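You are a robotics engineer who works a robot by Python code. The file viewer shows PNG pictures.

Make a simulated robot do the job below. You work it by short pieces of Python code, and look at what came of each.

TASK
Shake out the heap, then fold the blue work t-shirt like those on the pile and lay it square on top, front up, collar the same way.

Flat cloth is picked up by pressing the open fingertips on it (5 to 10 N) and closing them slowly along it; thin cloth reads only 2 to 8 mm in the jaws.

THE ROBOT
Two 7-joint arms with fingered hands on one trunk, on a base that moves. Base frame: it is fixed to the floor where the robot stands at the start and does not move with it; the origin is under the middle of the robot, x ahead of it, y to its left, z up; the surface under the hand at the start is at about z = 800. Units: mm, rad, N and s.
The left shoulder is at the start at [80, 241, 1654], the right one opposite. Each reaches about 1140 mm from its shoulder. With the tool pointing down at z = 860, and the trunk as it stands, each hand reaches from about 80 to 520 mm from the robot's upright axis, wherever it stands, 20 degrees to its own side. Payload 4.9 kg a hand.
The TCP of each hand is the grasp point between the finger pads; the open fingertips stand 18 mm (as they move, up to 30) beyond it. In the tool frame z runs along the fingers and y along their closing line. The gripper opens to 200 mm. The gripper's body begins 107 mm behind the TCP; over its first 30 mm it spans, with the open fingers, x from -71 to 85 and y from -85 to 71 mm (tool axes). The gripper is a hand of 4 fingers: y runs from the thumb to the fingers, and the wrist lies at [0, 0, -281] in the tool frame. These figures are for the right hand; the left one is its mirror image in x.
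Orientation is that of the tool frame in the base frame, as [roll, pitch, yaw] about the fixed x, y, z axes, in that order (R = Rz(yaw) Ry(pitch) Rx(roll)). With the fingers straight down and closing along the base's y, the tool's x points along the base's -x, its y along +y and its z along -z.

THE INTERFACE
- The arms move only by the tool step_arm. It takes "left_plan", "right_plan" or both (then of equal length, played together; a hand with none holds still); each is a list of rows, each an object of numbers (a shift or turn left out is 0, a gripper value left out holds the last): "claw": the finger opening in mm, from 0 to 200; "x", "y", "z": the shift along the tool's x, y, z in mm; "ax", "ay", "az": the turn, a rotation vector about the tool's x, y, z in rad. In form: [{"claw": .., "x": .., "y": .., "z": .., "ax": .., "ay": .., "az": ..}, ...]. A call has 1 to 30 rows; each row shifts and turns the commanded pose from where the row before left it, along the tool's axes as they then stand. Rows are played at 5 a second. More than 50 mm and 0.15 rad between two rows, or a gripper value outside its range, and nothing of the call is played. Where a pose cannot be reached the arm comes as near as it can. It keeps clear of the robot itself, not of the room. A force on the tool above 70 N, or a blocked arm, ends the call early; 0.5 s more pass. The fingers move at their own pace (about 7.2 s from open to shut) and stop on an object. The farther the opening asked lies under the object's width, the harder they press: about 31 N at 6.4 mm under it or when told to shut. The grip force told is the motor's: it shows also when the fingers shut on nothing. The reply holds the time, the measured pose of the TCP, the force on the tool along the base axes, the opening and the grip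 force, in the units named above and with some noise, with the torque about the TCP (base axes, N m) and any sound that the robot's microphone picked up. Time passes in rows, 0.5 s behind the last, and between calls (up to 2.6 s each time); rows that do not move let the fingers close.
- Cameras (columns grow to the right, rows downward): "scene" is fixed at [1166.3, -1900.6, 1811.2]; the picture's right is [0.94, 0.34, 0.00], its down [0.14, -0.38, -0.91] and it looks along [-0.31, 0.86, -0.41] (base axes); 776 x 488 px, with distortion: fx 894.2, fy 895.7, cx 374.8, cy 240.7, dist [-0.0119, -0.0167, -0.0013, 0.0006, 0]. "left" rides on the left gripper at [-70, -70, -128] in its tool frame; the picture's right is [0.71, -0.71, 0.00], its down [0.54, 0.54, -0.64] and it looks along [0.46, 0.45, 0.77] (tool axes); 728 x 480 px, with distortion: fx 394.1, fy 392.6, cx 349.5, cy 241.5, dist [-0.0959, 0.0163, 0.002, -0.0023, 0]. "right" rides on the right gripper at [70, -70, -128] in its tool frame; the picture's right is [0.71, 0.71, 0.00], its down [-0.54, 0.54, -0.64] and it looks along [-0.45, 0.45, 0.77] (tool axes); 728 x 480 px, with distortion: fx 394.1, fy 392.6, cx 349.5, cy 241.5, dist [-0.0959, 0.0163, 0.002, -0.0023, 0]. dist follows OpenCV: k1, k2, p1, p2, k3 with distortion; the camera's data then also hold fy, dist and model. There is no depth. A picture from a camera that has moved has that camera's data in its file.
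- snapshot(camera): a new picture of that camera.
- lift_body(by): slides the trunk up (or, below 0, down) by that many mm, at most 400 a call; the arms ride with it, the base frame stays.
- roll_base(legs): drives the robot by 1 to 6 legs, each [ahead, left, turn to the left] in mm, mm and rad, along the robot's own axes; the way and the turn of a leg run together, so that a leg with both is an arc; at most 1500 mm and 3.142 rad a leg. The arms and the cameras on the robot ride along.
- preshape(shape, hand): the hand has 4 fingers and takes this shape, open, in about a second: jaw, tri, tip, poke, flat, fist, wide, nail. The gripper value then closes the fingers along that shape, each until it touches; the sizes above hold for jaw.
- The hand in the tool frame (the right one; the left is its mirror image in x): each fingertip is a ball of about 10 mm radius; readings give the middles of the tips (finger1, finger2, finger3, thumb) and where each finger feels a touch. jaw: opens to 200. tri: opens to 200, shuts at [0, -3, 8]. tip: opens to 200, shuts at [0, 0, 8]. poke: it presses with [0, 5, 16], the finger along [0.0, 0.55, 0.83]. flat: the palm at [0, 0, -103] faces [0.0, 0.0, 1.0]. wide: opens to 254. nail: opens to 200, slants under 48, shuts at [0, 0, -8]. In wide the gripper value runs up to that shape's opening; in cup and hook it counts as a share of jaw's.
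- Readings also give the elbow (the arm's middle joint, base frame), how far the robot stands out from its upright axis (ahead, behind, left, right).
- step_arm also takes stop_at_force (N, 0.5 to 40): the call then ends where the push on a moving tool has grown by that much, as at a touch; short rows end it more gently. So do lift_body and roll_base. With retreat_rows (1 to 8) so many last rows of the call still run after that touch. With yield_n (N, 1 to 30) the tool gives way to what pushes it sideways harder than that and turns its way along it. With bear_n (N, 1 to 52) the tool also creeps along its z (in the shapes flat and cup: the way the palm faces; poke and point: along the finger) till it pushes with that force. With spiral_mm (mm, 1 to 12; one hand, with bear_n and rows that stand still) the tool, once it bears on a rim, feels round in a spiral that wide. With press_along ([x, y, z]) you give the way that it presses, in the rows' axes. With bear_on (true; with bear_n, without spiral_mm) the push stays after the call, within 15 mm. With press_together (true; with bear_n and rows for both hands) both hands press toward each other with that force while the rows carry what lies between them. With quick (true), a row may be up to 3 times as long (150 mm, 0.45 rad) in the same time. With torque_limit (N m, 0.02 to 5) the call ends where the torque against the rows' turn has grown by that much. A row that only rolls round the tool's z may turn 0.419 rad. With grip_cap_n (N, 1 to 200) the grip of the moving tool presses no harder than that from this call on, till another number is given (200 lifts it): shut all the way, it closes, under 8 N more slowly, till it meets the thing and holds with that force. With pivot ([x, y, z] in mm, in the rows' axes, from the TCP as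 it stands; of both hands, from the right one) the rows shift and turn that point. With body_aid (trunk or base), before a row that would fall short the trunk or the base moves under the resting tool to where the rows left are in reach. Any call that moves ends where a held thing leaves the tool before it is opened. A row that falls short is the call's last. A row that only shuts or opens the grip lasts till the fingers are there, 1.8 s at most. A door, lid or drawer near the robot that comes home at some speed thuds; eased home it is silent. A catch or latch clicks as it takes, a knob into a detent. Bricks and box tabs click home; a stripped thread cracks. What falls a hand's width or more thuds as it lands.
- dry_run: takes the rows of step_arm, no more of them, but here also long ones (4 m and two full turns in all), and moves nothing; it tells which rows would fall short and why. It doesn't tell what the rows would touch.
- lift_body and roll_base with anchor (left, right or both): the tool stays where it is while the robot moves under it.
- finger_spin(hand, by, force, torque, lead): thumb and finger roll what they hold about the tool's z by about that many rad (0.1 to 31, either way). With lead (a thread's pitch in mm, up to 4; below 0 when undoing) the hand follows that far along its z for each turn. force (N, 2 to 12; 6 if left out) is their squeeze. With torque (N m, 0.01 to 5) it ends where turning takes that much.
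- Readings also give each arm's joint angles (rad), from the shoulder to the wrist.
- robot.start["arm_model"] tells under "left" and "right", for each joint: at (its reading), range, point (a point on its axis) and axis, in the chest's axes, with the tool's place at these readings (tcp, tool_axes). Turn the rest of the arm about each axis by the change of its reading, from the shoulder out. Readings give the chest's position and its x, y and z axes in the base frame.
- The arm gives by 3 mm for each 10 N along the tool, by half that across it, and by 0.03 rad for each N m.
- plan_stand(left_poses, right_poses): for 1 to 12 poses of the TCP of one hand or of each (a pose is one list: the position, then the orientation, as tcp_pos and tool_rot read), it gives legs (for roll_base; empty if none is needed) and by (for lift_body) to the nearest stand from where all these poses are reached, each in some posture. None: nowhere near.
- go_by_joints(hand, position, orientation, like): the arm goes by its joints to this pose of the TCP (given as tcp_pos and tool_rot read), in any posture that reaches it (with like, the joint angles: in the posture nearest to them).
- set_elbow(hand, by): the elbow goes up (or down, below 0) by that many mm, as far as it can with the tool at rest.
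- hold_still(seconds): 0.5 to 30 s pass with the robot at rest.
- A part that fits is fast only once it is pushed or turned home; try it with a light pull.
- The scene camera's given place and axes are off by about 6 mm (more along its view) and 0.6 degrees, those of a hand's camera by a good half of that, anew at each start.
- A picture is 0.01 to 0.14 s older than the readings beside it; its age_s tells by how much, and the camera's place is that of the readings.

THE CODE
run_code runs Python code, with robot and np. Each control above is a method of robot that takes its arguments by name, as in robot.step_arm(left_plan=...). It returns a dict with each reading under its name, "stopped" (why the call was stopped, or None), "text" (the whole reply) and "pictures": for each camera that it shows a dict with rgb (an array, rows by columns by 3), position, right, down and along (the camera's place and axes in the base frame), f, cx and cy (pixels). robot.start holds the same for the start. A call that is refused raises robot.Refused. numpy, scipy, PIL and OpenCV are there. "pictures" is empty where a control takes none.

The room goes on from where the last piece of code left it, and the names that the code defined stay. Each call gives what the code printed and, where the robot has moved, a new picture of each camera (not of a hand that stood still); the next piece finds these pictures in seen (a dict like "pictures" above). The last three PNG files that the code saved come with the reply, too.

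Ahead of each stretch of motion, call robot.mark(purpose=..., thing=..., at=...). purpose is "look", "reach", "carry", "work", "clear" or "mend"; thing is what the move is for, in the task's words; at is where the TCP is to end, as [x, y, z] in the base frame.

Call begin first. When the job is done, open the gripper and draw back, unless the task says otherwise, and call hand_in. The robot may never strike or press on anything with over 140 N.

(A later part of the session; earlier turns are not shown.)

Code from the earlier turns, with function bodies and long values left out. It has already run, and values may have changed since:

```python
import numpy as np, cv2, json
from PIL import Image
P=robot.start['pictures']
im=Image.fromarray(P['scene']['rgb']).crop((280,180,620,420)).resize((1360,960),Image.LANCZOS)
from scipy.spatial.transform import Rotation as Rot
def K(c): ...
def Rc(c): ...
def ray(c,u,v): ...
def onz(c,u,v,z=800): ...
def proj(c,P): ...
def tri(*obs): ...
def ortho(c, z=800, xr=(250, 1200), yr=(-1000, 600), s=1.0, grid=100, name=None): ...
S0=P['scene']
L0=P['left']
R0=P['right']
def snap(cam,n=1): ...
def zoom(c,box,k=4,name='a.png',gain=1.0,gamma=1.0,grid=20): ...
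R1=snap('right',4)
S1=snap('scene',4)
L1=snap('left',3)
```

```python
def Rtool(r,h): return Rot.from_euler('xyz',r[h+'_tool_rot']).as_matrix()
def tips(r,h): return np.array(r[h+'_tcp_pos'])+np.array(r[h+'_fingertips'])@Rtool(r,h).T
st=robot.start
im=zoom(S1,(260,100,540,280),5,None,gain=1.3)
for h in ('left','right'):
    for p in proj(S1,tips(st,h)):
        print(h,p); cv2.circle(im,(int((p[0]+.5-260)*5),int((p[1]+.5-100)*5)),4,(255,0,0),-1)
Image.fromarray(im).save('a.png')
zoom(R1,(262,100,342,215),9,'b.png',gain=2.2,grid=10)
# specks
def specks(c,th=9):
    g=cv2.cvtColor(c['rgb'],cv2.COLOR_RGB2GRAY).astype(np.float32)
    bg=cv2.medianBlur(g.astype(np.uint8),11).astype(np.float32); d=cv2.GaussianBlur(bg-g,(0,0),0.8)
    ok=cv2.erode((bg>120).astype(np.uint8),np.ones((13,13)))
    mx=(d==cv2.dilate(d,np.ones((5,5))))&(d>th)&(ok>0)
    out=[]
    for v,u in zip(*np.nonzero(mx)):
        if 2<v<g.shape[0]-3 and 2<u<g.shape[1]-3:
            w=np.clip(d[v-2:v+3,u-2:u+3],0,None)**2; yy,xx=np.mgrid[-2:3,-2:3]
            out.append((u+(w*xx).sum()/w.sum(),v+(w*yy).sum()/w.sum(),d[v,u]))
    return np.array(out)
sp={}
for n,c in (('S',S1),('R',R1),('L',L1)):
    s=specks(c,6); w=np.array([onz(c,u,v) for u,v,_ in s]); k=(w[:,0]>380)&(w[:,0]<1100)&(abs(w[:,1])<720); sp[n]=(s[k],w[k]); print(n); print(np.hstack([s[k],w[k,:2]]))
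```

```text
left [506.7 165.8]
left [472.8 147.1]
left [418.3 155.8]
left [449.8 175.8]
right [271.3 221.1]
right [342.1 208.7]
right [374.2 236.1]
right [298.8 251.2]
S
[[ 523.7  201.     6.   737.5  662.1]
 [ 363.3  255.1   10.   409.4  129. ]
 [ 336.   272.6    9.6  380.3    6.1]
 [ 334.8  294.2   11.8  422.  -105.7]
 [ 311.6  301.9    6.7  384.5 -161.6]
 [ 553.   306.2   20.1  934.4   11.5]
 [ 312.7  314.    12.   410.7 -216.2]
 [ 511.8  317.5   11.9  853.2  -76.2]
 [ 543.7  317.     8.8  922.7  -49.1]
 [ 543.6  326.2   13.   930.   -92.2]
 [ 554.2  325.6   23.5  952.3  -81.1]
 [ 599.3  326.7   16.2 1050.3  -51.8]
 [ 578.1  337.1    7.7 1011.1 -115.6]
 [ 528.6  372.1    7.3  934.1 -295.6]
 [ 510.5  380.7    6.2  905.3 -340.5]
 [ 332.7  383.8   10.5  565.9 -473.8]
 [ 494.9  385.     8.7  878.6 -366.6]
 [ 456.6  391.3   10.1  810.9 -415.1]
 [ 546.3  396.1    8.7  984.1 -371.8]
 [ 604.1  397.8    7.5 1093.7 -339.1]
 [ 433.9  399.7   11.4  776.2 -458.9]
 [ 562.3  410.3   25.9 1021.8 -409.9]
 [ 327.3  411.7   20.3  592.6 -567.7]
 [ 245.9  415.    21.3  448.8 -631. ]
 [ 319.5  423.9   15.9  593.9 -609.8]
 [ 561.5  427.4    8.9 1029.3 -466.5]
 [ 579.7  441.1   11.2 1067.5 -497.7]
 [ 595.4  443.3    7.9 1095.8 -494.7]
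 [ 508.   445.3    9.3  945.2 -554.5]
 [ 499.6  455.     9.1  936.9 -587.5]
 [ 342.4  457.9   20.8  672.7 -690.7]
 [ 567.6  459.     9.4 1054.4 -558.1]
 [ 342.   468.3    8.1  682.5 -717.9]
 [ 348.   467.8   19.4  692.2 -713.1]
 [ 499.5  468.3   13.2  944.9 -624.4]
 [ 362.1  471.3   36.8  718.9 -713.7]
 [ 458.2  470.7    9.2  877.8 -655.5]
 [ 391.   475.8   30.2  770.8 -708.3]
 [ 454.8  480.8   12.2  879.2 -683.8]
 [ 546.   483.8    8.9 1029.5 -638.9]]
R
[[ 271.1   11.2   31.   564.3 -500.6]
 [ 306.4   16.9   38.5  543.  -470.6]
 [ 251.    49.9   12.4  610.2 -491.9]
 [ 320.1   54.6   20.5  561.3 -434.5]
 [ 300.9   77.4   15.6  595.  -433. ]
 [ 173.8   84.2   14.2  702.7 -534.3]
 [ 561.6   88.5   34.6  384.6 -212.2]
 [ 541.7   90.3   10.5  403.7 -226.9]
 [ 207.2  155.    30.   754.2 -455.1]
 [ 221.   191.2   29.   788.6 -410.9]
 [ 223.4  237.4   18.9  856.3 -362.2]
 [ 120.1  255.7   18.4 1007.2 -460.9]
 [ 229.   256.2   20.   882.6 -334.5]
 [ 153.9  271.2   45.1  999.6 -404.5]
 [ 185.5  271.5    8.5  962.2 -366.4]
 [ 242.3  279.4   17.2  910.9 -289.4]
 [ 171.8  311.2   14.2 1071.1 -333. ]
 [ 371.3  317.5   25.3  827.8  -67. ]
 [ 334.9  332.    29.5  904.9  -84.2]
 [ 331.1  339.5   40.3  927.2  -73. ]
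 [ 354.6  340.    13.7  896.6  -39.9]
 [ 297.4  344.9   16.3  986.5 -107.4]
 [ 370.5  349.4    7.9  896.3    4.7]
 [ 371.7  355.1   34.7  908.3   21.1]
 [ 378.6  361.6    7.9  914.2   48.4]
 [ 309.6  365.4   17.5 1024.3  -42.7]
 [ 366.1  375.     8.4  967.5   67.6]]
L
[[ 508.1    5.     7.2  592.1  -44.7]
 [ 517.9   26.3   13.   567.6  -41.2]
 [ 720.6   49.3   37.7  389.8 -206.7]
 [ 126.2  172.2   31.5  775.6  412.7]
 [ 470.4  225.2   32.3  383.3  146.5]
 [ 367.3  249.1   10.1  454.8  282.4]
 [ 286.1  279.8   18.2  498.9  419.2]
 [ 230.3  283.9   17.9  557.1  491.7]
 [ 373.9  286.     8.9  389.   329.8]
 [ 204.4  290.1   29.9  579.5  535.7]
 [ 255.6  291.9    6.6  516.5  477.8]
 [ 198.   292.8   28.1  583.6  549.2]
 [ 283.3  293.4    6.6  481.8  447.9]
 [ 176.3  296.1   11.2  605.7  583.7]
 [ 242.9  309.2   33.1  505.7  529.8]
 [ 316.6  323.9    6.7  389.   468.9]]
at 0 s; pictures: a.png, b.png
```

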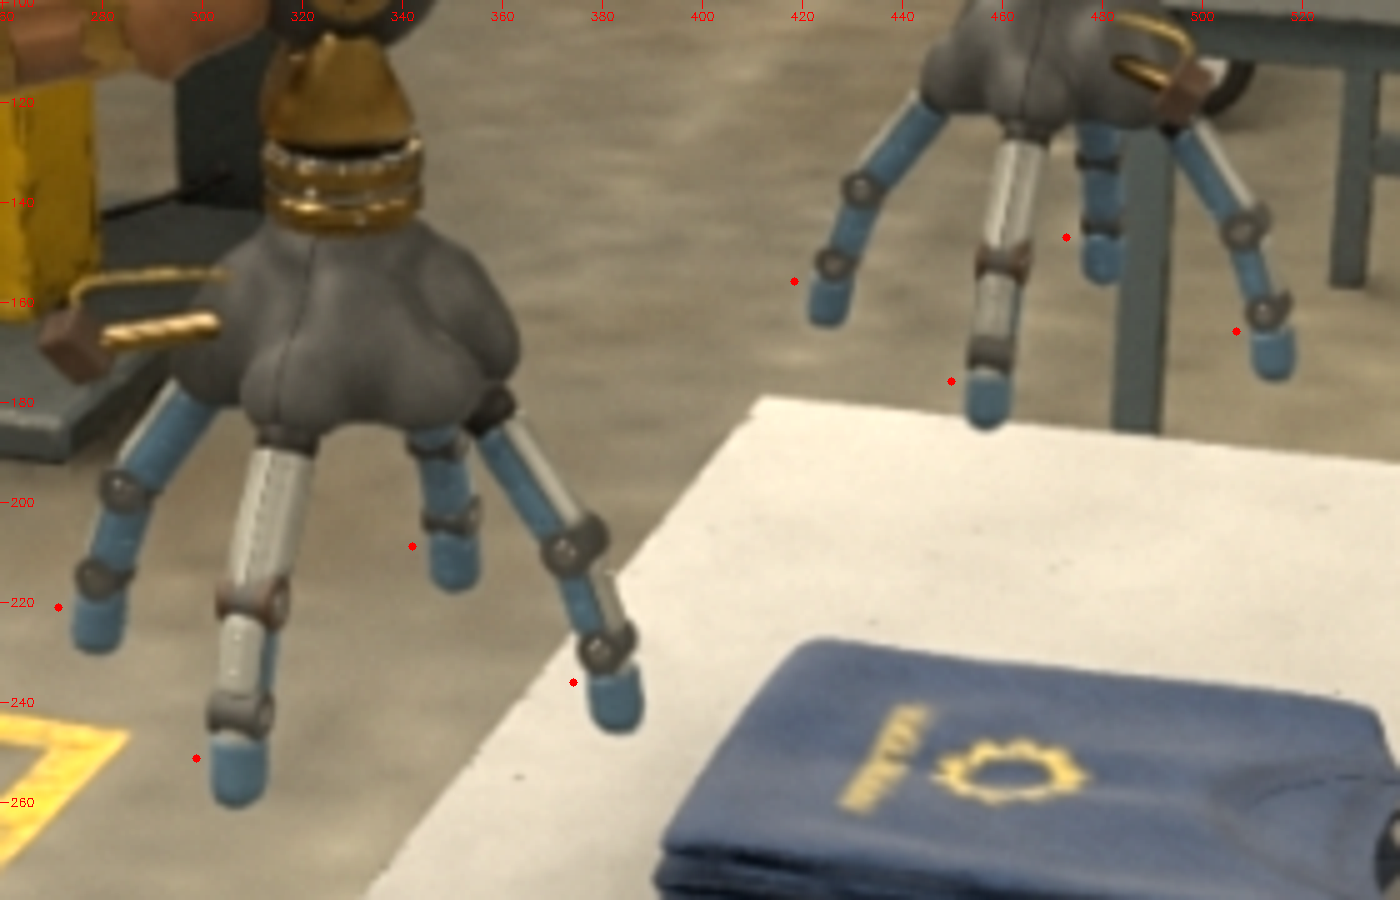

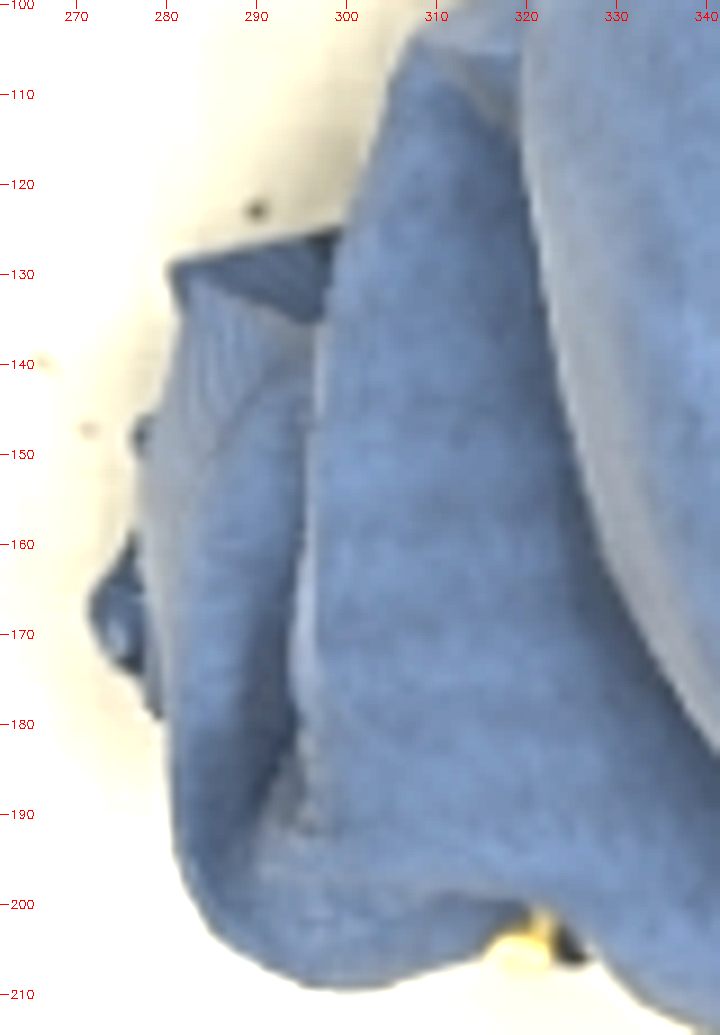

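```python
from scipy.optimize import least_squares
def adj(c,p):
    c=dict(c); Rm=Rc(c); R2=Rot.from_rotvec(p[:3]).as_matrix()@Rm
    c['position']=np.array(c['position'],float)+Rm.T@p[3:6]; c['right'],c['down'],c['along']=R2; return c
def px(x,y): return (260+x/5-0.5,100+y/5-0.5)
tipobs=[(tips(st,'left')[0],px(1273,359)),(tips(st,'left')[1],px(1102,265)),(tips(st,'left')[2],px(828,307)),(tips(st,'left')[3],px(987,408)),
        (tips(st,'right')[0],px(97,630)),(tips(st,'right')[1],px(455,568)),(tips(st,'right')[2],px(617,709)),(tips(st,'right')[3],px(237,781))]
SR=[((553,306.2),(371.7,355.1)),((312.7,314),(561.6,88.5)),((511.8,317.5),(371.3,317.5)),((543.7,317),(354.6,340)),((543.6,326.2),(334.9,332)),((554.2,325.6),(331.1,339.5)),((599.3,326.7),(309.6,365.4)),((578.1,337.1),(297.4,344.9)),((528.6,372.1),(242.3,279.4)),((510.5,380.7),(229,256.2)),((332.7,383.8),(306.4,16.9)),((494.9,385),(223.4,237.4)),((456.6,391.3),(221,191.2)),((433.9,399.7),(207.2,155)),((562.3,410.3),(153.9,271.2)),((561.5,427.4),(120.1,255.7))]
SL=[((363.3,255.1),(470.4,225.2)),((411,179),(251,394))]
def res(p):
    s=adj(S1,p[:6]);r=adj(R1,p[6:12]);l=adj(L1,p[12:18]);z=800+p[18];e=[]
    for w,uv in tipobs: e+=list((proj(s,w)[0]-uv)/0.6)
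    for a,b in SR: e+=list((proj(s,onz(r,*b,z))[0]-a)/0.5)
    for (a,b),sg in zip(SL,(0.5,1.5)): e+=list((proj(s,onz(l,*b,z))[0]-a)/sg)
    e+=list(p[:3]/0.01)+list(p[3:6]/7)+list(p[6:9]/0.005)+list(p[9:12]/3)+list(p[12:15]/0.005)+list(p[15:18]/3)+[p[18]/10]
    return np.array(e)
sol=least_squares(res,np.zeros(19),x_scale=[.01]*3+[5]*3+[.01]*3+[5]*3+[.01]*3+[5]*3+[5]); CAL=sol.x
print(np.round(CAL,4).tolist()); print(sol.fun)
def cal(c,n): return adj(c,{'scene':CAL[:6],'right':CAL[6:12],'left':CAL[12:18]}[n])
_snap=snap
def snap(cam,n=1): return cal(_snap(cam,n),cam)
Sc,Rc_,Lc=cal(S1,'scene'),cal(R1,'right'),cal(L1,'left'); ZT=800+CAL[18]
for uv in [(411,179),(647,204),(204,441),(622,487)]: print(uv,onz(Sc,*uv,ZT))
print('pile near-left', tri((Sc,422,228),(Lc,353,243)))
print('pile near-right', tri((Sc,392,269),(Lc,531,98)))
print('gear', tri((Sc,461.5,254),(Lc,338,95)))
print('collar pt',tri((Sc,394,369.5),(Rc_,280.5,129)),tri((Sc,423,365),(Rc_,280.5,129)),tri((Sc,425,372),(Rc_,272,168)))
print('seam',tri((Sc,346,340),(Rc_,343,82)),tri((Sc,347,336),(Rc_,355,92)))
print('top',tri((Sc,392,290),(Rc_,422,238)))
im=zoom(Sc,(310,280,445,390),9,None,gain=2.0)
for uv,col in (((280.5,129),(255,0,0)),((272,168),(0,255,0)),((290,200),(255,0,255)),((308,103),(0,255,255))):
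    for z in range(800,900,10):
        p=proj(Sc,onz(Rc_,*uv,z))[0]; cv2.circle(im,(int((p[0]+.5-310)*9),int((p[1]+.5-280)*9)),3,col,-1)
Image.fromarray(im).save('a.png')
```

```text
[-0.005, 0.0037, 0.0036, -9.1087, -0.7393, -2.1231, 0.0046, 0.0009, -0.0003, 0.2516, 4.2938, 0.7272, 0.0009, -0.0011, 0.0008, 0.5786, 0.2168, -0.2386, 2.9413]
[-0.1 -0.3  0.  -0.3  0.8 -0.1  0.5 -0.2  0.8  0.2 -0.9  0.6 -1.1 -0.6
  0.4  0.1  0.1 -0.1 -0.5  0.6  0.  -0.3 -0.4 -0.1  0.1  0.2  0.1  0.2
 -0.1 -0.   0.3  0.2 -0.1  0.1  0.2 -0.1  0.1 -0.3  0.1  0.4 -0.2  0.2
 -0.1 -0.1 -0.   0.  -0.1 -0.4  0.  -0.1  0.2  0.2 -0.5  0.4  0.4 -1.3
 -0.1 -0.3  0.9  0.2 -0.1  0.1  1.4  0.2  0.2 -0.2  0.2  0.2  0.1 -0.1
  0.3]
(411, 179) [321.2 762.5 802.9]
(647, 204) [1074.7  798.3  802.9]
(204, 441) [ 396.3 -728.2  802.9]
(622, 487) [1139.7 -596.1  802.9]
pile near-left (array([513.9, 253.7, 858.7]), [1.2, 1.2])
pile near-right (array([518.3,  -7.6, 852.1]), [0.4, 0.4])
gear (array([658.4, 130.8, 855.8]), [0.4, 0.4])
collar pt (array([ 657.3, -408.1,  824.7]), [2.7, 2.7]) (array([ 688.3, -390.1,  815.9]), [31.2, 31.2]) (array([ 714.2, -378.6,  812.2]), [4.2, 4.2])
seam (array([ 553. , -406.7,  874.4]), [0.5, 0.5]) (array([ 550.6, -392.6,  876.2]), [0.4, 0.4])
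top (array([ 599.1, -238.8,  921.4]), [3.5, 3.5])
at 0 s; pictures: a.png
```

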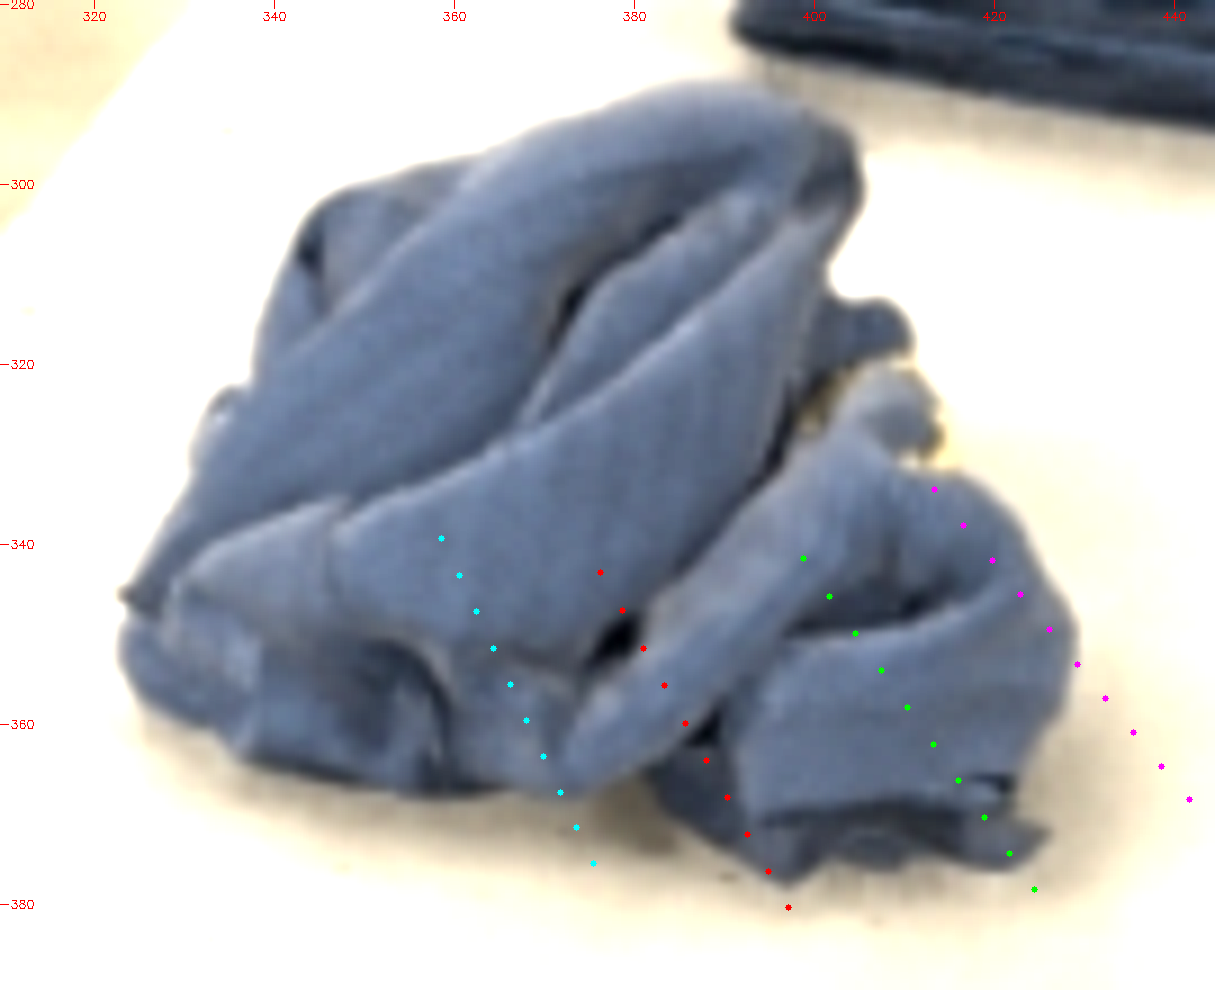

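```python
from scipy.spatial.transform import Slerp
from scipy.interpolate import CubicSpline, PchipInterpolator
cur=dict(robot.start)
def upd(r,show=True):
    global cur
    cur={**cur,**{k:v for k,v in r.items() if k!='pictures'}}
    if show:
        print('t',r.get('time_s'),'stopped:',r.get('stopped'),'base',cur['robot x, y, heading'],'chest z',cur['chest position'][2])
        for h in('left','right'):
            print(' ',h,cur[h+'_tcp_pos'],cur[h+'_tool_rot'],'F',cur[h+'_contact_force'],'open',cur[h+'_opening'],'grip',cur[h+'_grip_force'],'q',cur[h+'_joint angles'])
        for l in r['text'].split('\n'):
            if any(w in l.lower() for w in('touch','sound','short','heard','slip','left the','thud','note')): print('  >',l)
    return r
DOWN=np.diag([-1.,1,-1])
def RZ(a): return Rot.from_euler('z',a,degrees=True).as_matrix()
def RY(a): return Rot.from_euler('y',a,degrees=True).as_matrix()
def RX(a): return Rot.from_euler('x',a,degrees=True).as_matrix()
def ori(yaw=0,tilt=0,az=0):
    # fingers down, spun by yaw; then leaned by tilt so that they point toward azimuth az
    return RZ(az)@RY(-tilt)@RZ(-az)@RZ(yaw)@DOWN
def pose(h): return np.array(cur[h+'_tcp_pos'],float),Rtool(cur,h)
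def rows_from(p0,R0_,poses,claws=None):
    rows=[];p,R=p0,R0_
    for i,(q,Q) in enumerate(poses):
        d=R.T@(np.array(q)-p); a=Rot.from_matrix(R.T@Q).as_rotvec()
        row=dict(x=float(d[0]),y=float(d[1]),z=float(d[2]),ax=float(a[0]),ay=float(a[1]),az=float(a[2]))
        if claws is not None and claws[i] is not None: row['claw']=float(claws[i])
        rows.append(row);p,R=np.array(q,float),Q
    return rows
def curve(h,wps,knots):
    p0,R0_=pose(h); Ps=[p0];Rs=[R0_]
    for w in wps:
        Ps.append(Ps[-1] if w[0] is None else np.array(w[0],float)); Rs.append(Rs[-1] if w[1] is None else w[1])
    f=PchipInterpolator(knots,np.array(Ps)); s=Slerp(knots,Rot.from_matrix(np.array(Rs)))
    return lambda t:(f(t),s(np.clip(t,knots[0],knots[-1])).as_matrix())
def plan(left=None,right=None,v=42,w=0.13,claw={},ease=True,claw_at=0.0):
    H={h:x for h,x in(('left',left),('right',right)) if x}
    m=len(next(iter(H.values()))); seg=np.full(m,1e-3)
    for h,wps in H.items():
        p,R=pose(h)
        for i,wp in enumerate(wps):
            q=p if wp[0] is None else np.array(wp[0],float); Q=R if wp[1] is None else wp[1]
            seg[i]=max(seg[i],np.linalg.norm(q-p)/v,Rot.from_matrix(R.T@Q).magnitude()/w); p,R=q,Q
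    kn=np.r_[0,np.cumsum(seg)]; C={h:curve(h,H[h],kn) for h in H}
    T=np.linspace(0,kn[-1],400); ds=np.zeros(399)
    for h in H:
        pp,RR=C[h](T); RR=Rot.from_matrix(RR)
        ds=np.maximum(ds,np.maximum(np.linalg.norm(np.diff(pp,axis=0),axis=1)/v,(RR[:-1].inv()*RR[1:]).magnitude()/w))
    s=np.r_[0,np.cumsum(ds+1e-9)]; tot=s[-1]
    n=max(1,int(np.ceil(tot+(1.6 if ease and tot>1 else 0))))
    wts=np.ones(n)
    if ease and n>=4: wts[0]=wts[-1]=0.4; wts[1]=wts[-2]=0.8
    ts=np.interp(np.cumsum(wts)/wts.sum()*tot,s,T); out={}
    for h in H:
        ps=[C[h](t) for t in ts]; cl=[claw.get(h) if (i+1)/n>=claw_at else None for i in range(n)]
        out[h+'_plan']=rows_from(*pose(h),ps,cl)
    return out
def dry(pl):
    r=robot.dry_run(**{k:v[:30] for k,v in pl.items()}); print(len(next(iter(pl.values()))),'rows:',r['text'][:900]); return r
def play(pl,**kw):
    n=len(next(iter(pl.values())))
    for i in range(0,n,30):
        r=robot.step_arm(**{k:v[i:i+30] for k,v in pl.items()},**kw); upd(r,show=(i+30>=n or bool(r['stopped'])))
        if r['stopped']: break
    return r
AM=robot.start['arm_model']
def fk(h,q,chest=None):
    m=AM[h]; T=np.eye(4); pts=[]
    for i in range(7):
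        a=np.array(m['axis'][i]);a/=np.linalg.norm(a);p=np.array(m['point'][i]); pts.append((T@np.r_[p,1])[:3])
        Ri=Rot.from_rotvec(a*(q[i]-m['at'][i])).as_matrix();Ti=np.eye(4);Ti[:3,:3]=Ri;Ti[:3,3]=p-Ri@p;T=T@Ti
    return (T@np.r_[m['tcp'],1])[:3],T[:3,:3]@np.array(m['tool_axes']).T,np.array(pts)
def ik(h,p,R,base=(0,0,0),cz=1654,q0=None):
    B=RZ(np.degrees(base[2])); pc=B.T@(np.array(p,float)-np.array([base[0],base[1],cz]))-[4,-4,0]; Q=B.T@R
    q0=np.array(AM[h]['at'] if q0 is None else q0); rg=np.array(AM[h]['range'])
    def f(q):
        a,b,_=fk(h,q); return np.r_[(a-pc),300*Rot.from_matrix(b.T@Q).as_rotvec(),0.5*(q-q0)]
    s=least_squares(f,np.clip(q0,rg[:,0]+.04,rg[:,1]-.04),bounds=(rg[:,0]+.03,rg[:,1]-.03))
    pts=(fk(h,s.x)[2]+[4,-4,0])@B.T+[base[0],base[1],cz]
    return np.linalg.norm(s.fun[:6]),s.x,pts
for cz in(1654,1500,1350,1200):
    for tl in(0,20):
        xs=[x for x in range(500,1200,20) if ik('left',(x,200,810),ori(0,tl),cz=cz)[0]<2]
        print(cz,tl,xs[:1],xs[-1:])
im=Sc['rgb'].copy()
for z,r_ in((0,300),(150,300),(800,200),(1000,180)):
    a=np.linspace(0,2*np.pi,90); pp=proj(Sc,np.c_[r_*np.cos(a),r_*np.sin(a),0*a+z]); cv2.polylines(im,[pp.astype(np.int32)],True,(0,255,0),1)
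Image.fromarray(im).resize((1552,976)).save('a.png')
```

```text
1654 0 [500] [720]
1654 20 [500] [800]
1500 0 [500] [840]
1500 20 [500] [920]
1350 0 [500] [900]
1350 20 [500] [980]
1200 0 [500] [920]
1200 20 [500] [1020]
at 0 s; pictures: a.png
```

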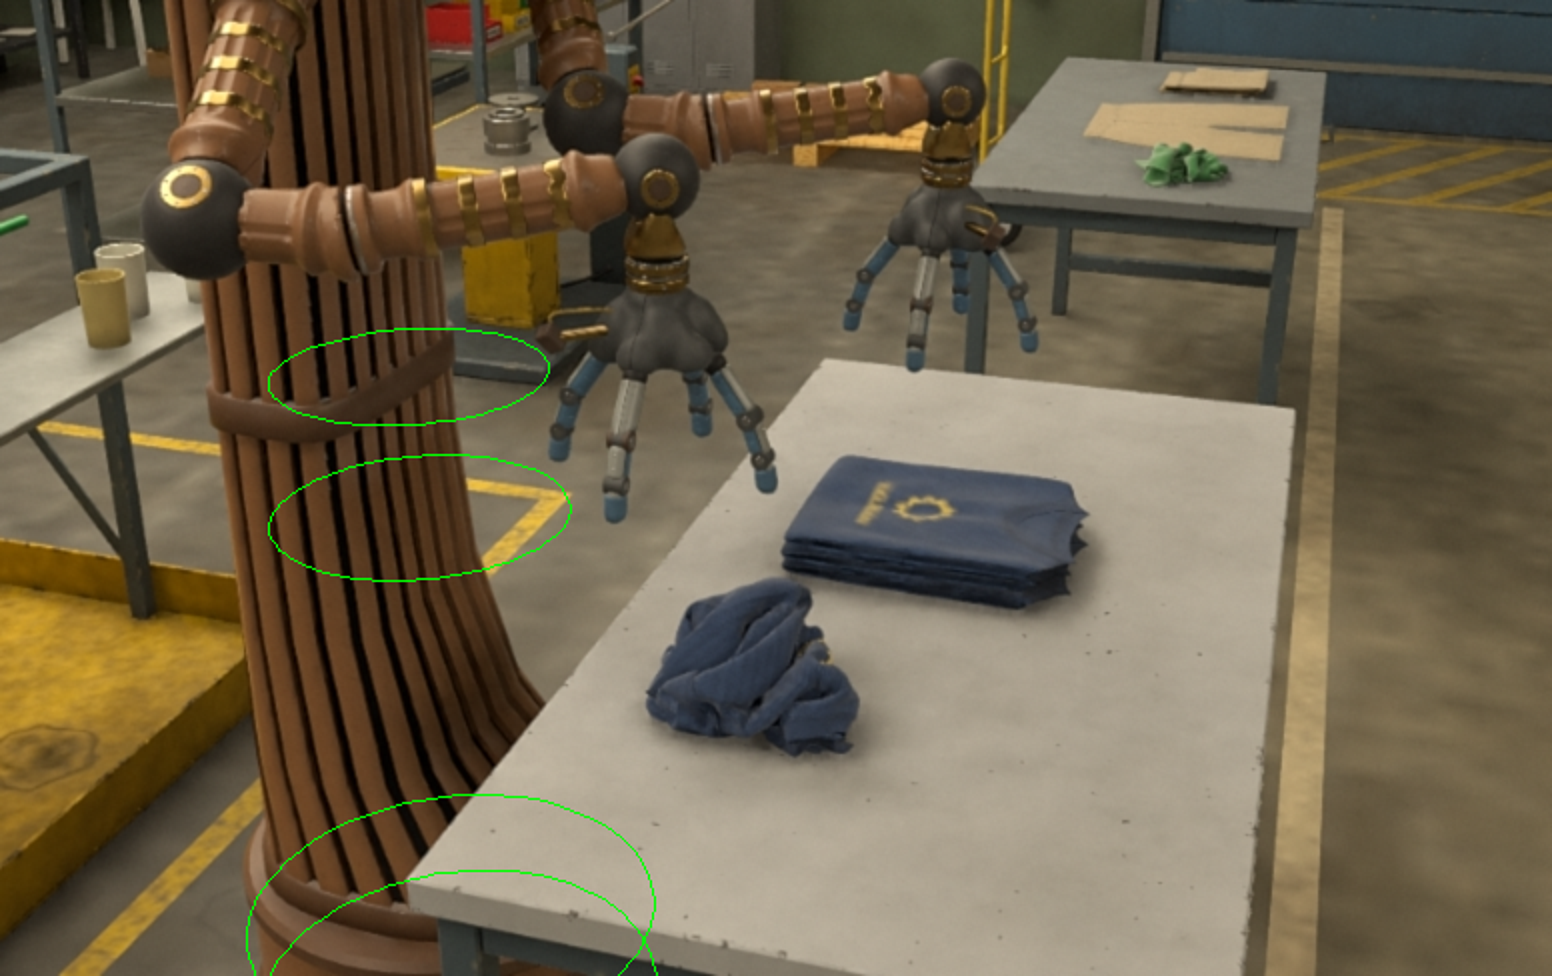

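```python
robot.mark(purpose="reach",thing="blue work t-shirt (shoulder showing in the heap)",at=[690,-375,830])
r=upd(robot.roll_base(legs=[[20,-430,0]]))
r=upd(robot.lift_body(by=-130))
print(r['text'])
```

```text
t 3.7 stopped: None base [17.1, -421.5, -0.002] chest z 1653.7
  left [695.3, -327.1, 1114.5] [3.138, -0.002, 3.138] F [1.8, -0.3, -0.3] open 200.0 grip 0.1 q [-1.066, 0.862, 1.41, 1.595, -0.857, -1.707, 1.15]
  right [545.9, -846.6, 1126.3] [3.14, -0.004, 3.138] F [1.2, 3.0, -0.4] open 200.0 grip 0.0 q [1.496, 0.923, -1.723, 1.991, 0.918, -1.709, -1.072]
t 5.9 stopped: None base [17.1, -421.4, -0.002] chest z 1523.6
  left [695.0, -326.2, 985.2] [3.14, -0.002, 3.138] F [2.6, -1.4, -0.3] open 200.0 grip 0.2 q [-1.065, 0.862, 1.408, 1.595, -0.857, -1.707, 1.152]
  right [545.4, -845.4, 997.6] [3.14, -0.004, 3.14] F [0.6, 0.6, -0.4] open 200.0 grip 0.1 q [1.496, 0.923, -1.721, 1.993, 0.92, -1.71, -1.072]
time_s: 5.9
left_tcp_pos: [695.0, -326.2, 985.2]
left_tool_rot: [3.14, -0.002, 3.138]
left_contact_force: [2.6, -1.4, -0.3]
left_torque: [0.1, 0.62, 0.09]
left_opening: 200.0
left_grip_force: 0.2
left_shape: jaw
left_fingertips: [[-109.5, -0.2, 7.5], [0.5, 109.9, 7.4], [109.9, 0.3, 7.7], [0.2, -109.7, 8.5]]
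left_joint angles: [-1.065, 0.862, 1.408, 1.595, -0.857, -1.707, 1.152]
left_elbow: [301.0, -461.0, 1238.0]
right_tcp_pos: [545.4, -845.4, 997.6]
right_tool_rot: [3.14, -0.004, 3.14]
right_contact_force: [0.6, 0.6, -0.4]
right_torque: [0.05, 0.12, 0.02]
right_opening: 200.0
right_grip_force: 0.1
right_shape: jaw
right_fingertips: [[109.1, 0.3, 7.9], [0.2, 109.0, 7.8], [-108.5, 0.6, 8.0], [-0.2, -110.6, 8.5]]
right_joint angles: [1.496, 0.923, -1.721, 1.993, 0.92, -1.71, -1.072]
right_elbow: [164.0, -1010.0, 1249.0]
trunk travel left (down, up): [-542.0, 298.0]
robot x, y, heading: [17.1, -421.4, -0.002]
stands out: [800.0, 300.0, 350.0, 690.0]
chest position: [23.9, -424.1, 1523.6]
chest axes: [[1.0, -0.0034, -0.0034], [0.0034, 1.0, 0.0026], [0.0034, -0.0026, 1.0]]
at 6 s; pictures: scene, right, left
```

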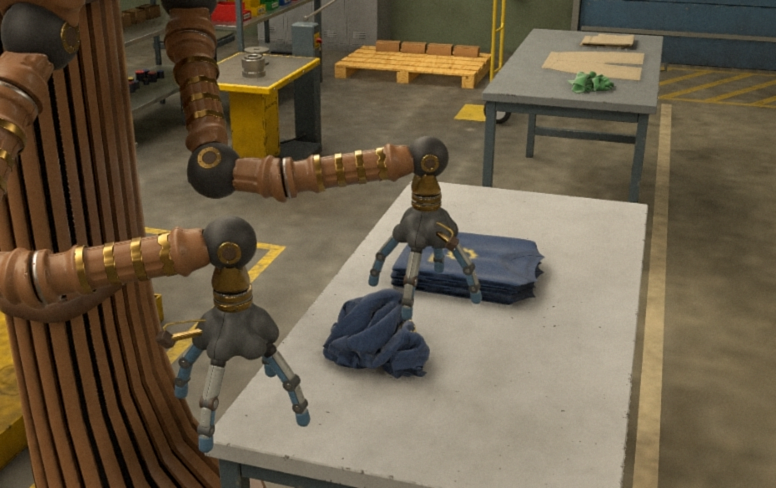

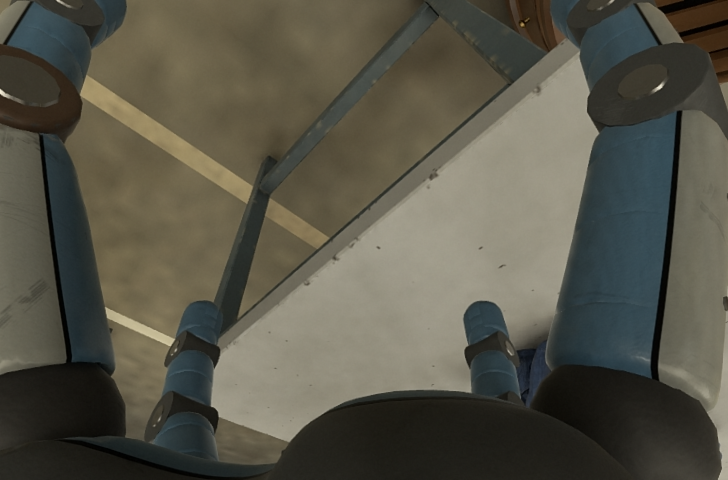

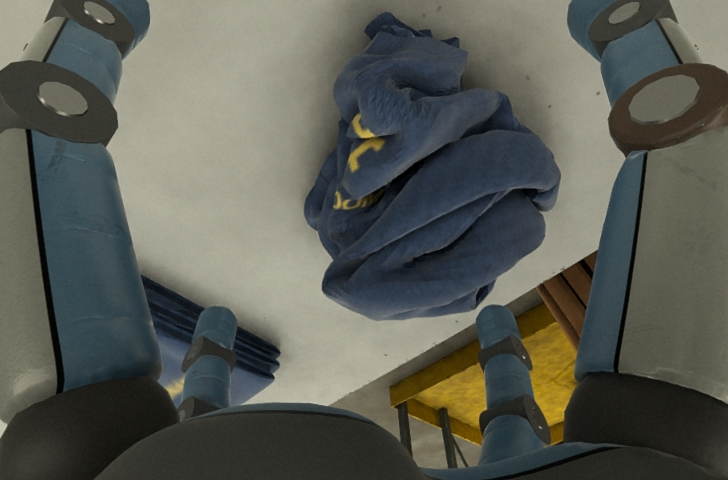

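```python
L2=snap('left',4); R2=snap('right',2)
zoom(L2,(320,0,530,150),6.5,'a.png',gain=2.3,grid=10)
zoom(L2,(290,0,580,330),3.3,'b.png',gain=2.3)
for uv in((468,52),(385,14),(458,39),(378,33)):
    print(uv,[onz(L2,*uv,z) for z in(805,825,845)])
print(tri((L2,468,52),(Rc_,280.5,129),(Sc,394,369.5)))
print(tri((L2,385,14),(Rc_,272,168),(Sc,425,372)))
```

```text
(468, 52) [array([ 649.5, -406. ,  805. ]), array([ 657. , -405.4,  825. ]), array([ 664.4, -404.8,  845. ])]
(385, 14) [array([ 711.9, -379. ,  805. ]), array([ 715.3, -380.2,  825. ]), array([ 718.7, -381.3,  845. ])]
(458, 39) [array([ 662.2, -406.1,  805. ]), array([ 668.8, -405.5,  825. ]), array([ 675.5, -404.9,  845. ])]
(378, 33) [array([ 706. , -366.7,  805. ]), array([ 709.8, -368.7,  825. ]), array([ 713.6, -370.7,  845. ])]
(array([ 657. , -406.7,  824.1]), [1.4, 3.2, 2.4])
(array([ 713.8, -379.1,  812.7]), [0.7, 4.0, 4.5])
at 6 s; pictures: a.png, b.png
```

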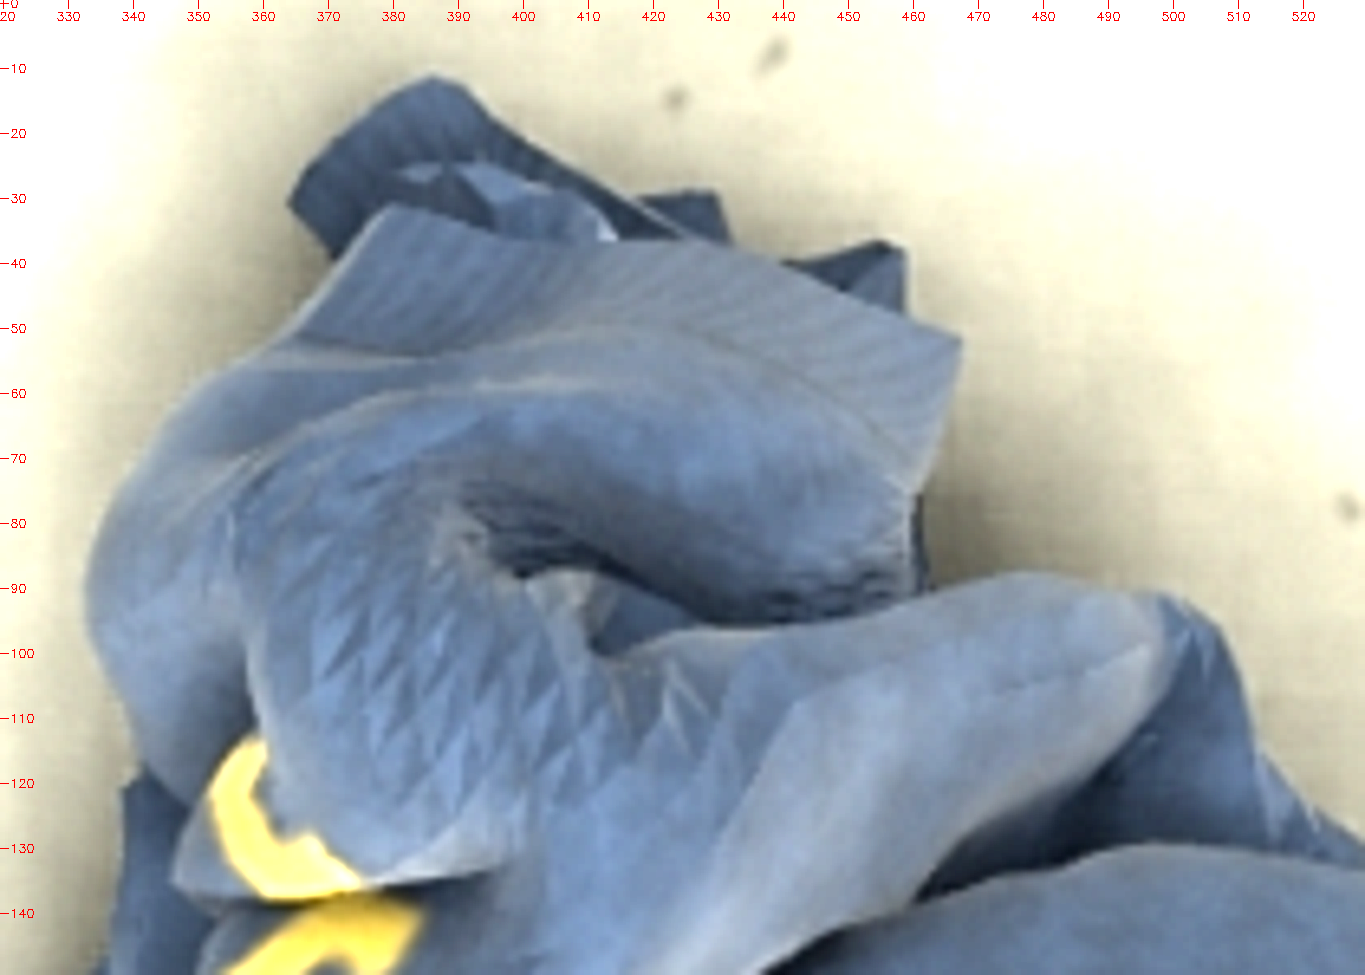

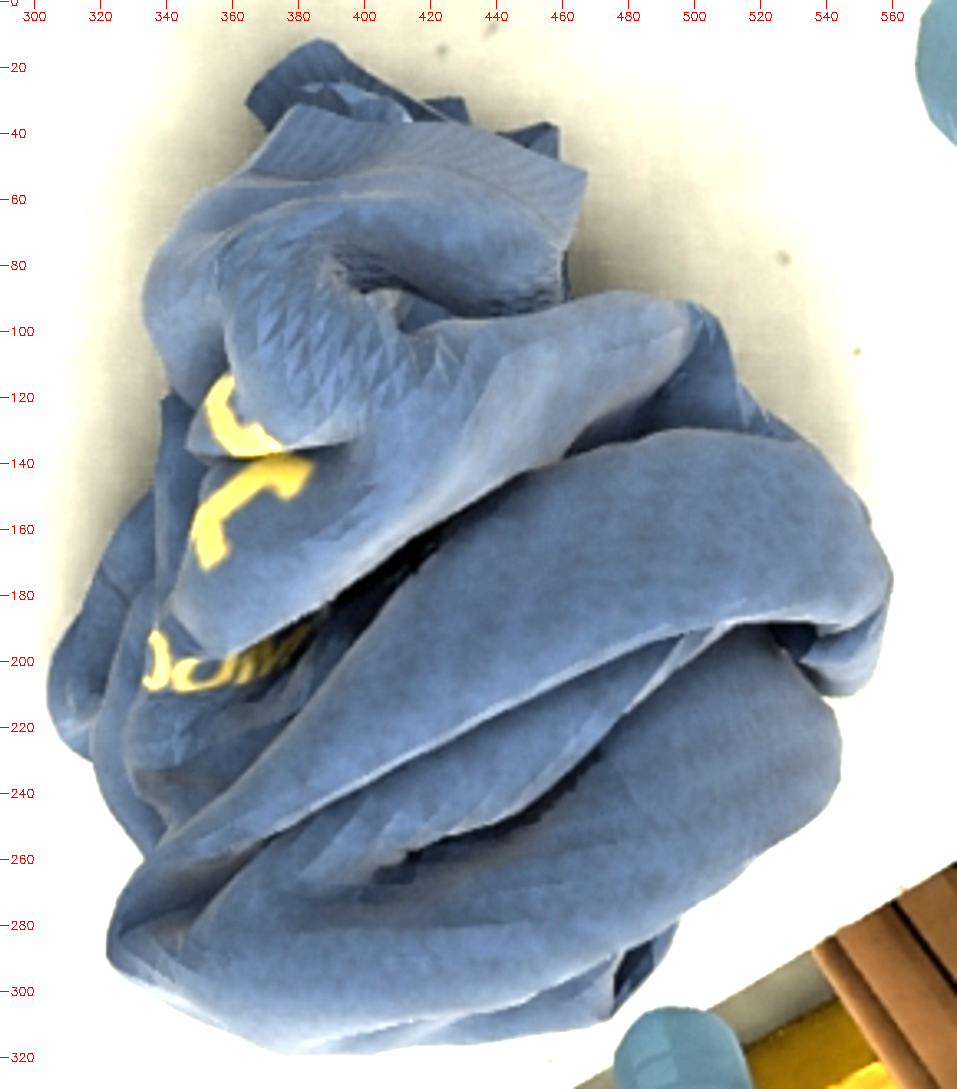

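```python
robot.mark(purpose="reach",thing="blue work t-shirt (collar)",at=[665,-394,822])
p0,R0_=pose('left'); n=27; ps=[]
for i in range(1,n+1):
    t=i/n; s=np.clip(t*1.3,0,1); s=s*s*(3-2*s)
    ps.append(([p0[0]+(665-p0[0])*s,p0[1]+(-394-p0[1])*s,p0[2]+(872-p0[2])*t**1.8],DOWN))
pl={'left_plan':rows_from(p0,R0_,ps,[44]*n)}
dry(pl); r=play(pl)
print(cur['left_fingertips'])
```

```text
27 rows: every row is in reach
left fingertips at the last pose, as now bent (base frame): [[774.0, -393.0, 864.0], [664.0, -283.0, 864.0], [554.0, -393.0, 864.0], [664.0, -503.0, 864.0]]
t 12.4 stopped: None base [17.1, -421.4, -0.002] chest z 1523.9
  left [664.5, -392.8, 871.9] [3.14, -0.002, 3.138] F [3.7, -2.4, -0.3] open 43.0 grip 0.1 q [-1.187, 0.777, 1.504, 1.429, -0.777, -1.513, 1.333]
  right [546.2, -845.4, 996.6] [3.14, -0.004, 3.14] F [-0.6, 0.4, 0.3] open 200.0 grip 0.1 q [1.494, 0.922, -1.721, 1.99, 0.918, -1.709, -1.072]
[[-32.6, -0.2, 8.1], [0.0, 31.8, 8.6], [31.8, 0.4, 7.8], [0.3, -31.9, 9.2]]
at 13 s; pictures: scene, left
```

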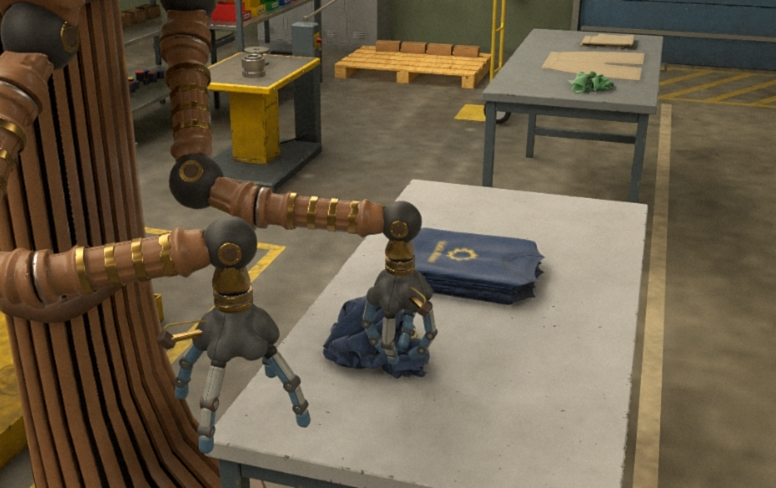

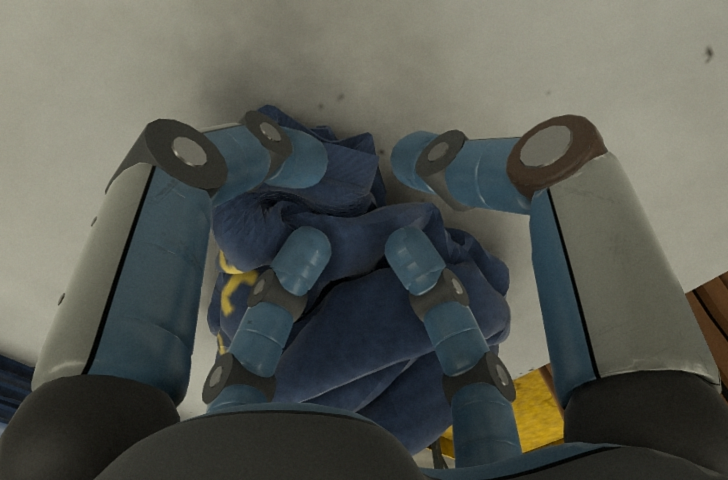

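```python
L3=snap('left',2)
im=zoom(L3,(230,80,490,300),5,None,gain=2.0)
for z,col in((864,(0,255,0)),(830,(255,255,0)),(810,(255,0,0))):
    for t in list(tips(cur,'left'))+[pose('left')[0]]:
        p=proj(L3,[t[0],t[1],z])[0]; cv2.circle(im,(int((p[0]+.5-230)*5),int((p[1]+.5-80)*5)),5,col,-1)
Image.fromarray(im).save('a.png')
print(tri((L3,377,156),(L2,468,52)))
```

```text
(array([ 655.3, -405.5,  818. ]), [0.9, 0.9])
at 13 s; pictures: a.png
```

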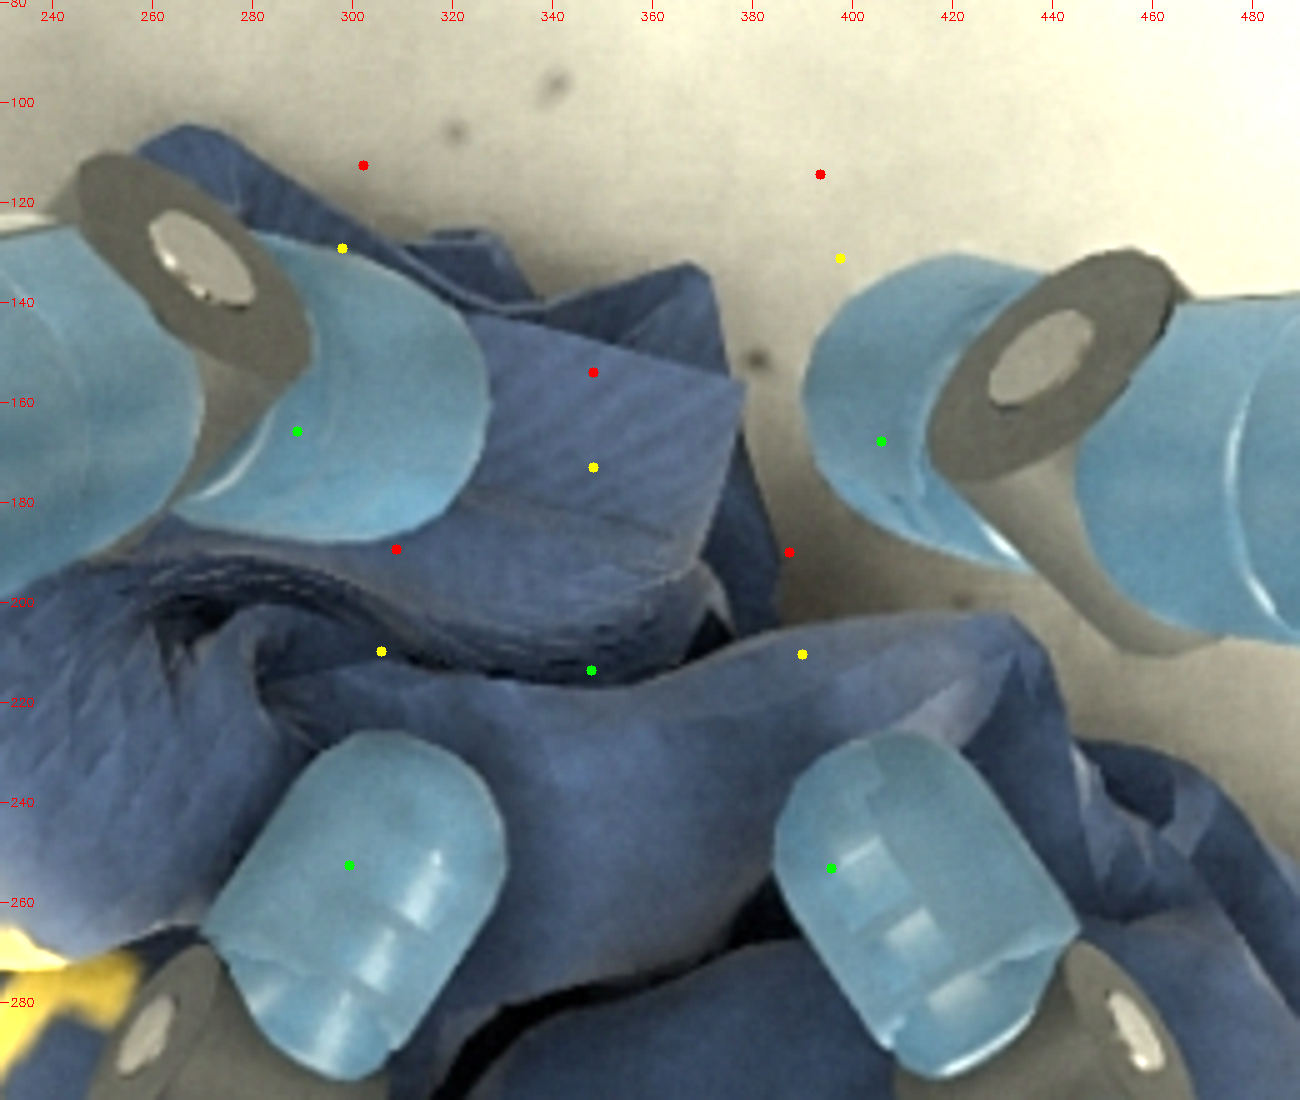

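```python
def still(h,n,claw=None):
    return [dict(claw=float(claw)) if claw is not None else dict(x=0.) for _ in range(n)]
pl=plan(left=[([670,-394,850],DOWN),([668,-394,812],DOWN)],v=10,ease=False)
r=play(pl,stop_at_force=6); print(r['text'])
```

```text
t 15.2 stopped: stopped in row 6 (left hand): the force on the tool changed by as much as was asked; the commanded pose now lies on the row's line, as far along as the tool got base [17.1, -421.4, -0.002] chest z 1523.8
  left [670.1, -395.1, 834.8] [-3.142, 0.0, -3.138] F [2.3, -0.4, 3.0] open 42.5 grip 0.0 q [-1.147, 0.757, 1.499, 1.325, -0.759, -1.438, 1.374]
  right [546.3, -845.4, 996.4] [3.14, -0.004, 3.14] F [-0.6, 0.6, 0.3] open 200.0 grip 0.2 q [1.492, 0.922, -1.721, 1.988, 0.918, -1.709, -1.072]
time_s: 15.2
left_tcp_pos: [670.1, -395.1, 834.8]
left_tool_rot: [-3.142, 0.0, -3.138]
left_contact_force: [2.3, -0.4, 3.0]
left_torque: [0.03, 0.6, -0.01]
left_opening: 42.5
left_grip_force: 0.0
left_shape: jaw
left_fingertips: [[-32.6, -0.2, 8.1], [-0.3, 31.5, 8.3], [31.8, 0.4, 7.8], [0.3, -31.9, 9.2]]
left_joint angles: [-1.147, 0.757, 1.499, 1.325, -0.759, -1.438, 1.374]
left_elbow: [264.0, -445.0, 1201.0]
right_tcp_pos: [546.3, -845.4, 996.4]
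right_tool_rot: [3.14, -0.004, 3.14]
right_contact_force: [-0.6, 0.6, 0.3]
right_torque: [0.04, -0.07, 0.15]
right_opening: 200.0
right_grip_force: 0.2
right_shape: jaw
right_fingertips: [[109.1, 0.3, 7.9], [0.2, 109.0, 7.8], [-108.5, 0.6, 8.0], [-0.2, -110.6, 8.5]]
right_joint angles: [1.492, 0.922, -1.721, 1.988, 0.918, -1.709, -1.072]
right_elbow: [165.0, -1010.0, 1249.0]
left joints allow a turn about the tool's z of: [4.887, -1.92]
trunk travel left (down, up): [-542.0, 298.0]
robot x, y, heading: [17.1, -421.4, -0.002]
stands out: [740.0, 300.0, 350.0, 680.0]
chest position: [23.7, -424.3, 1523.8]
chest axes: [[1.0, -0.0034, -0.0033], [0.0034, 1.0, 0.0028], [0.0033, -0.0028, 1.0]]
stopped in row 6 (left hand): the force on the tool changed by as much as was asked; the commanded pose now lies on the row's line, as far along as the tool got
at 15 s; pictures: scene, left
```

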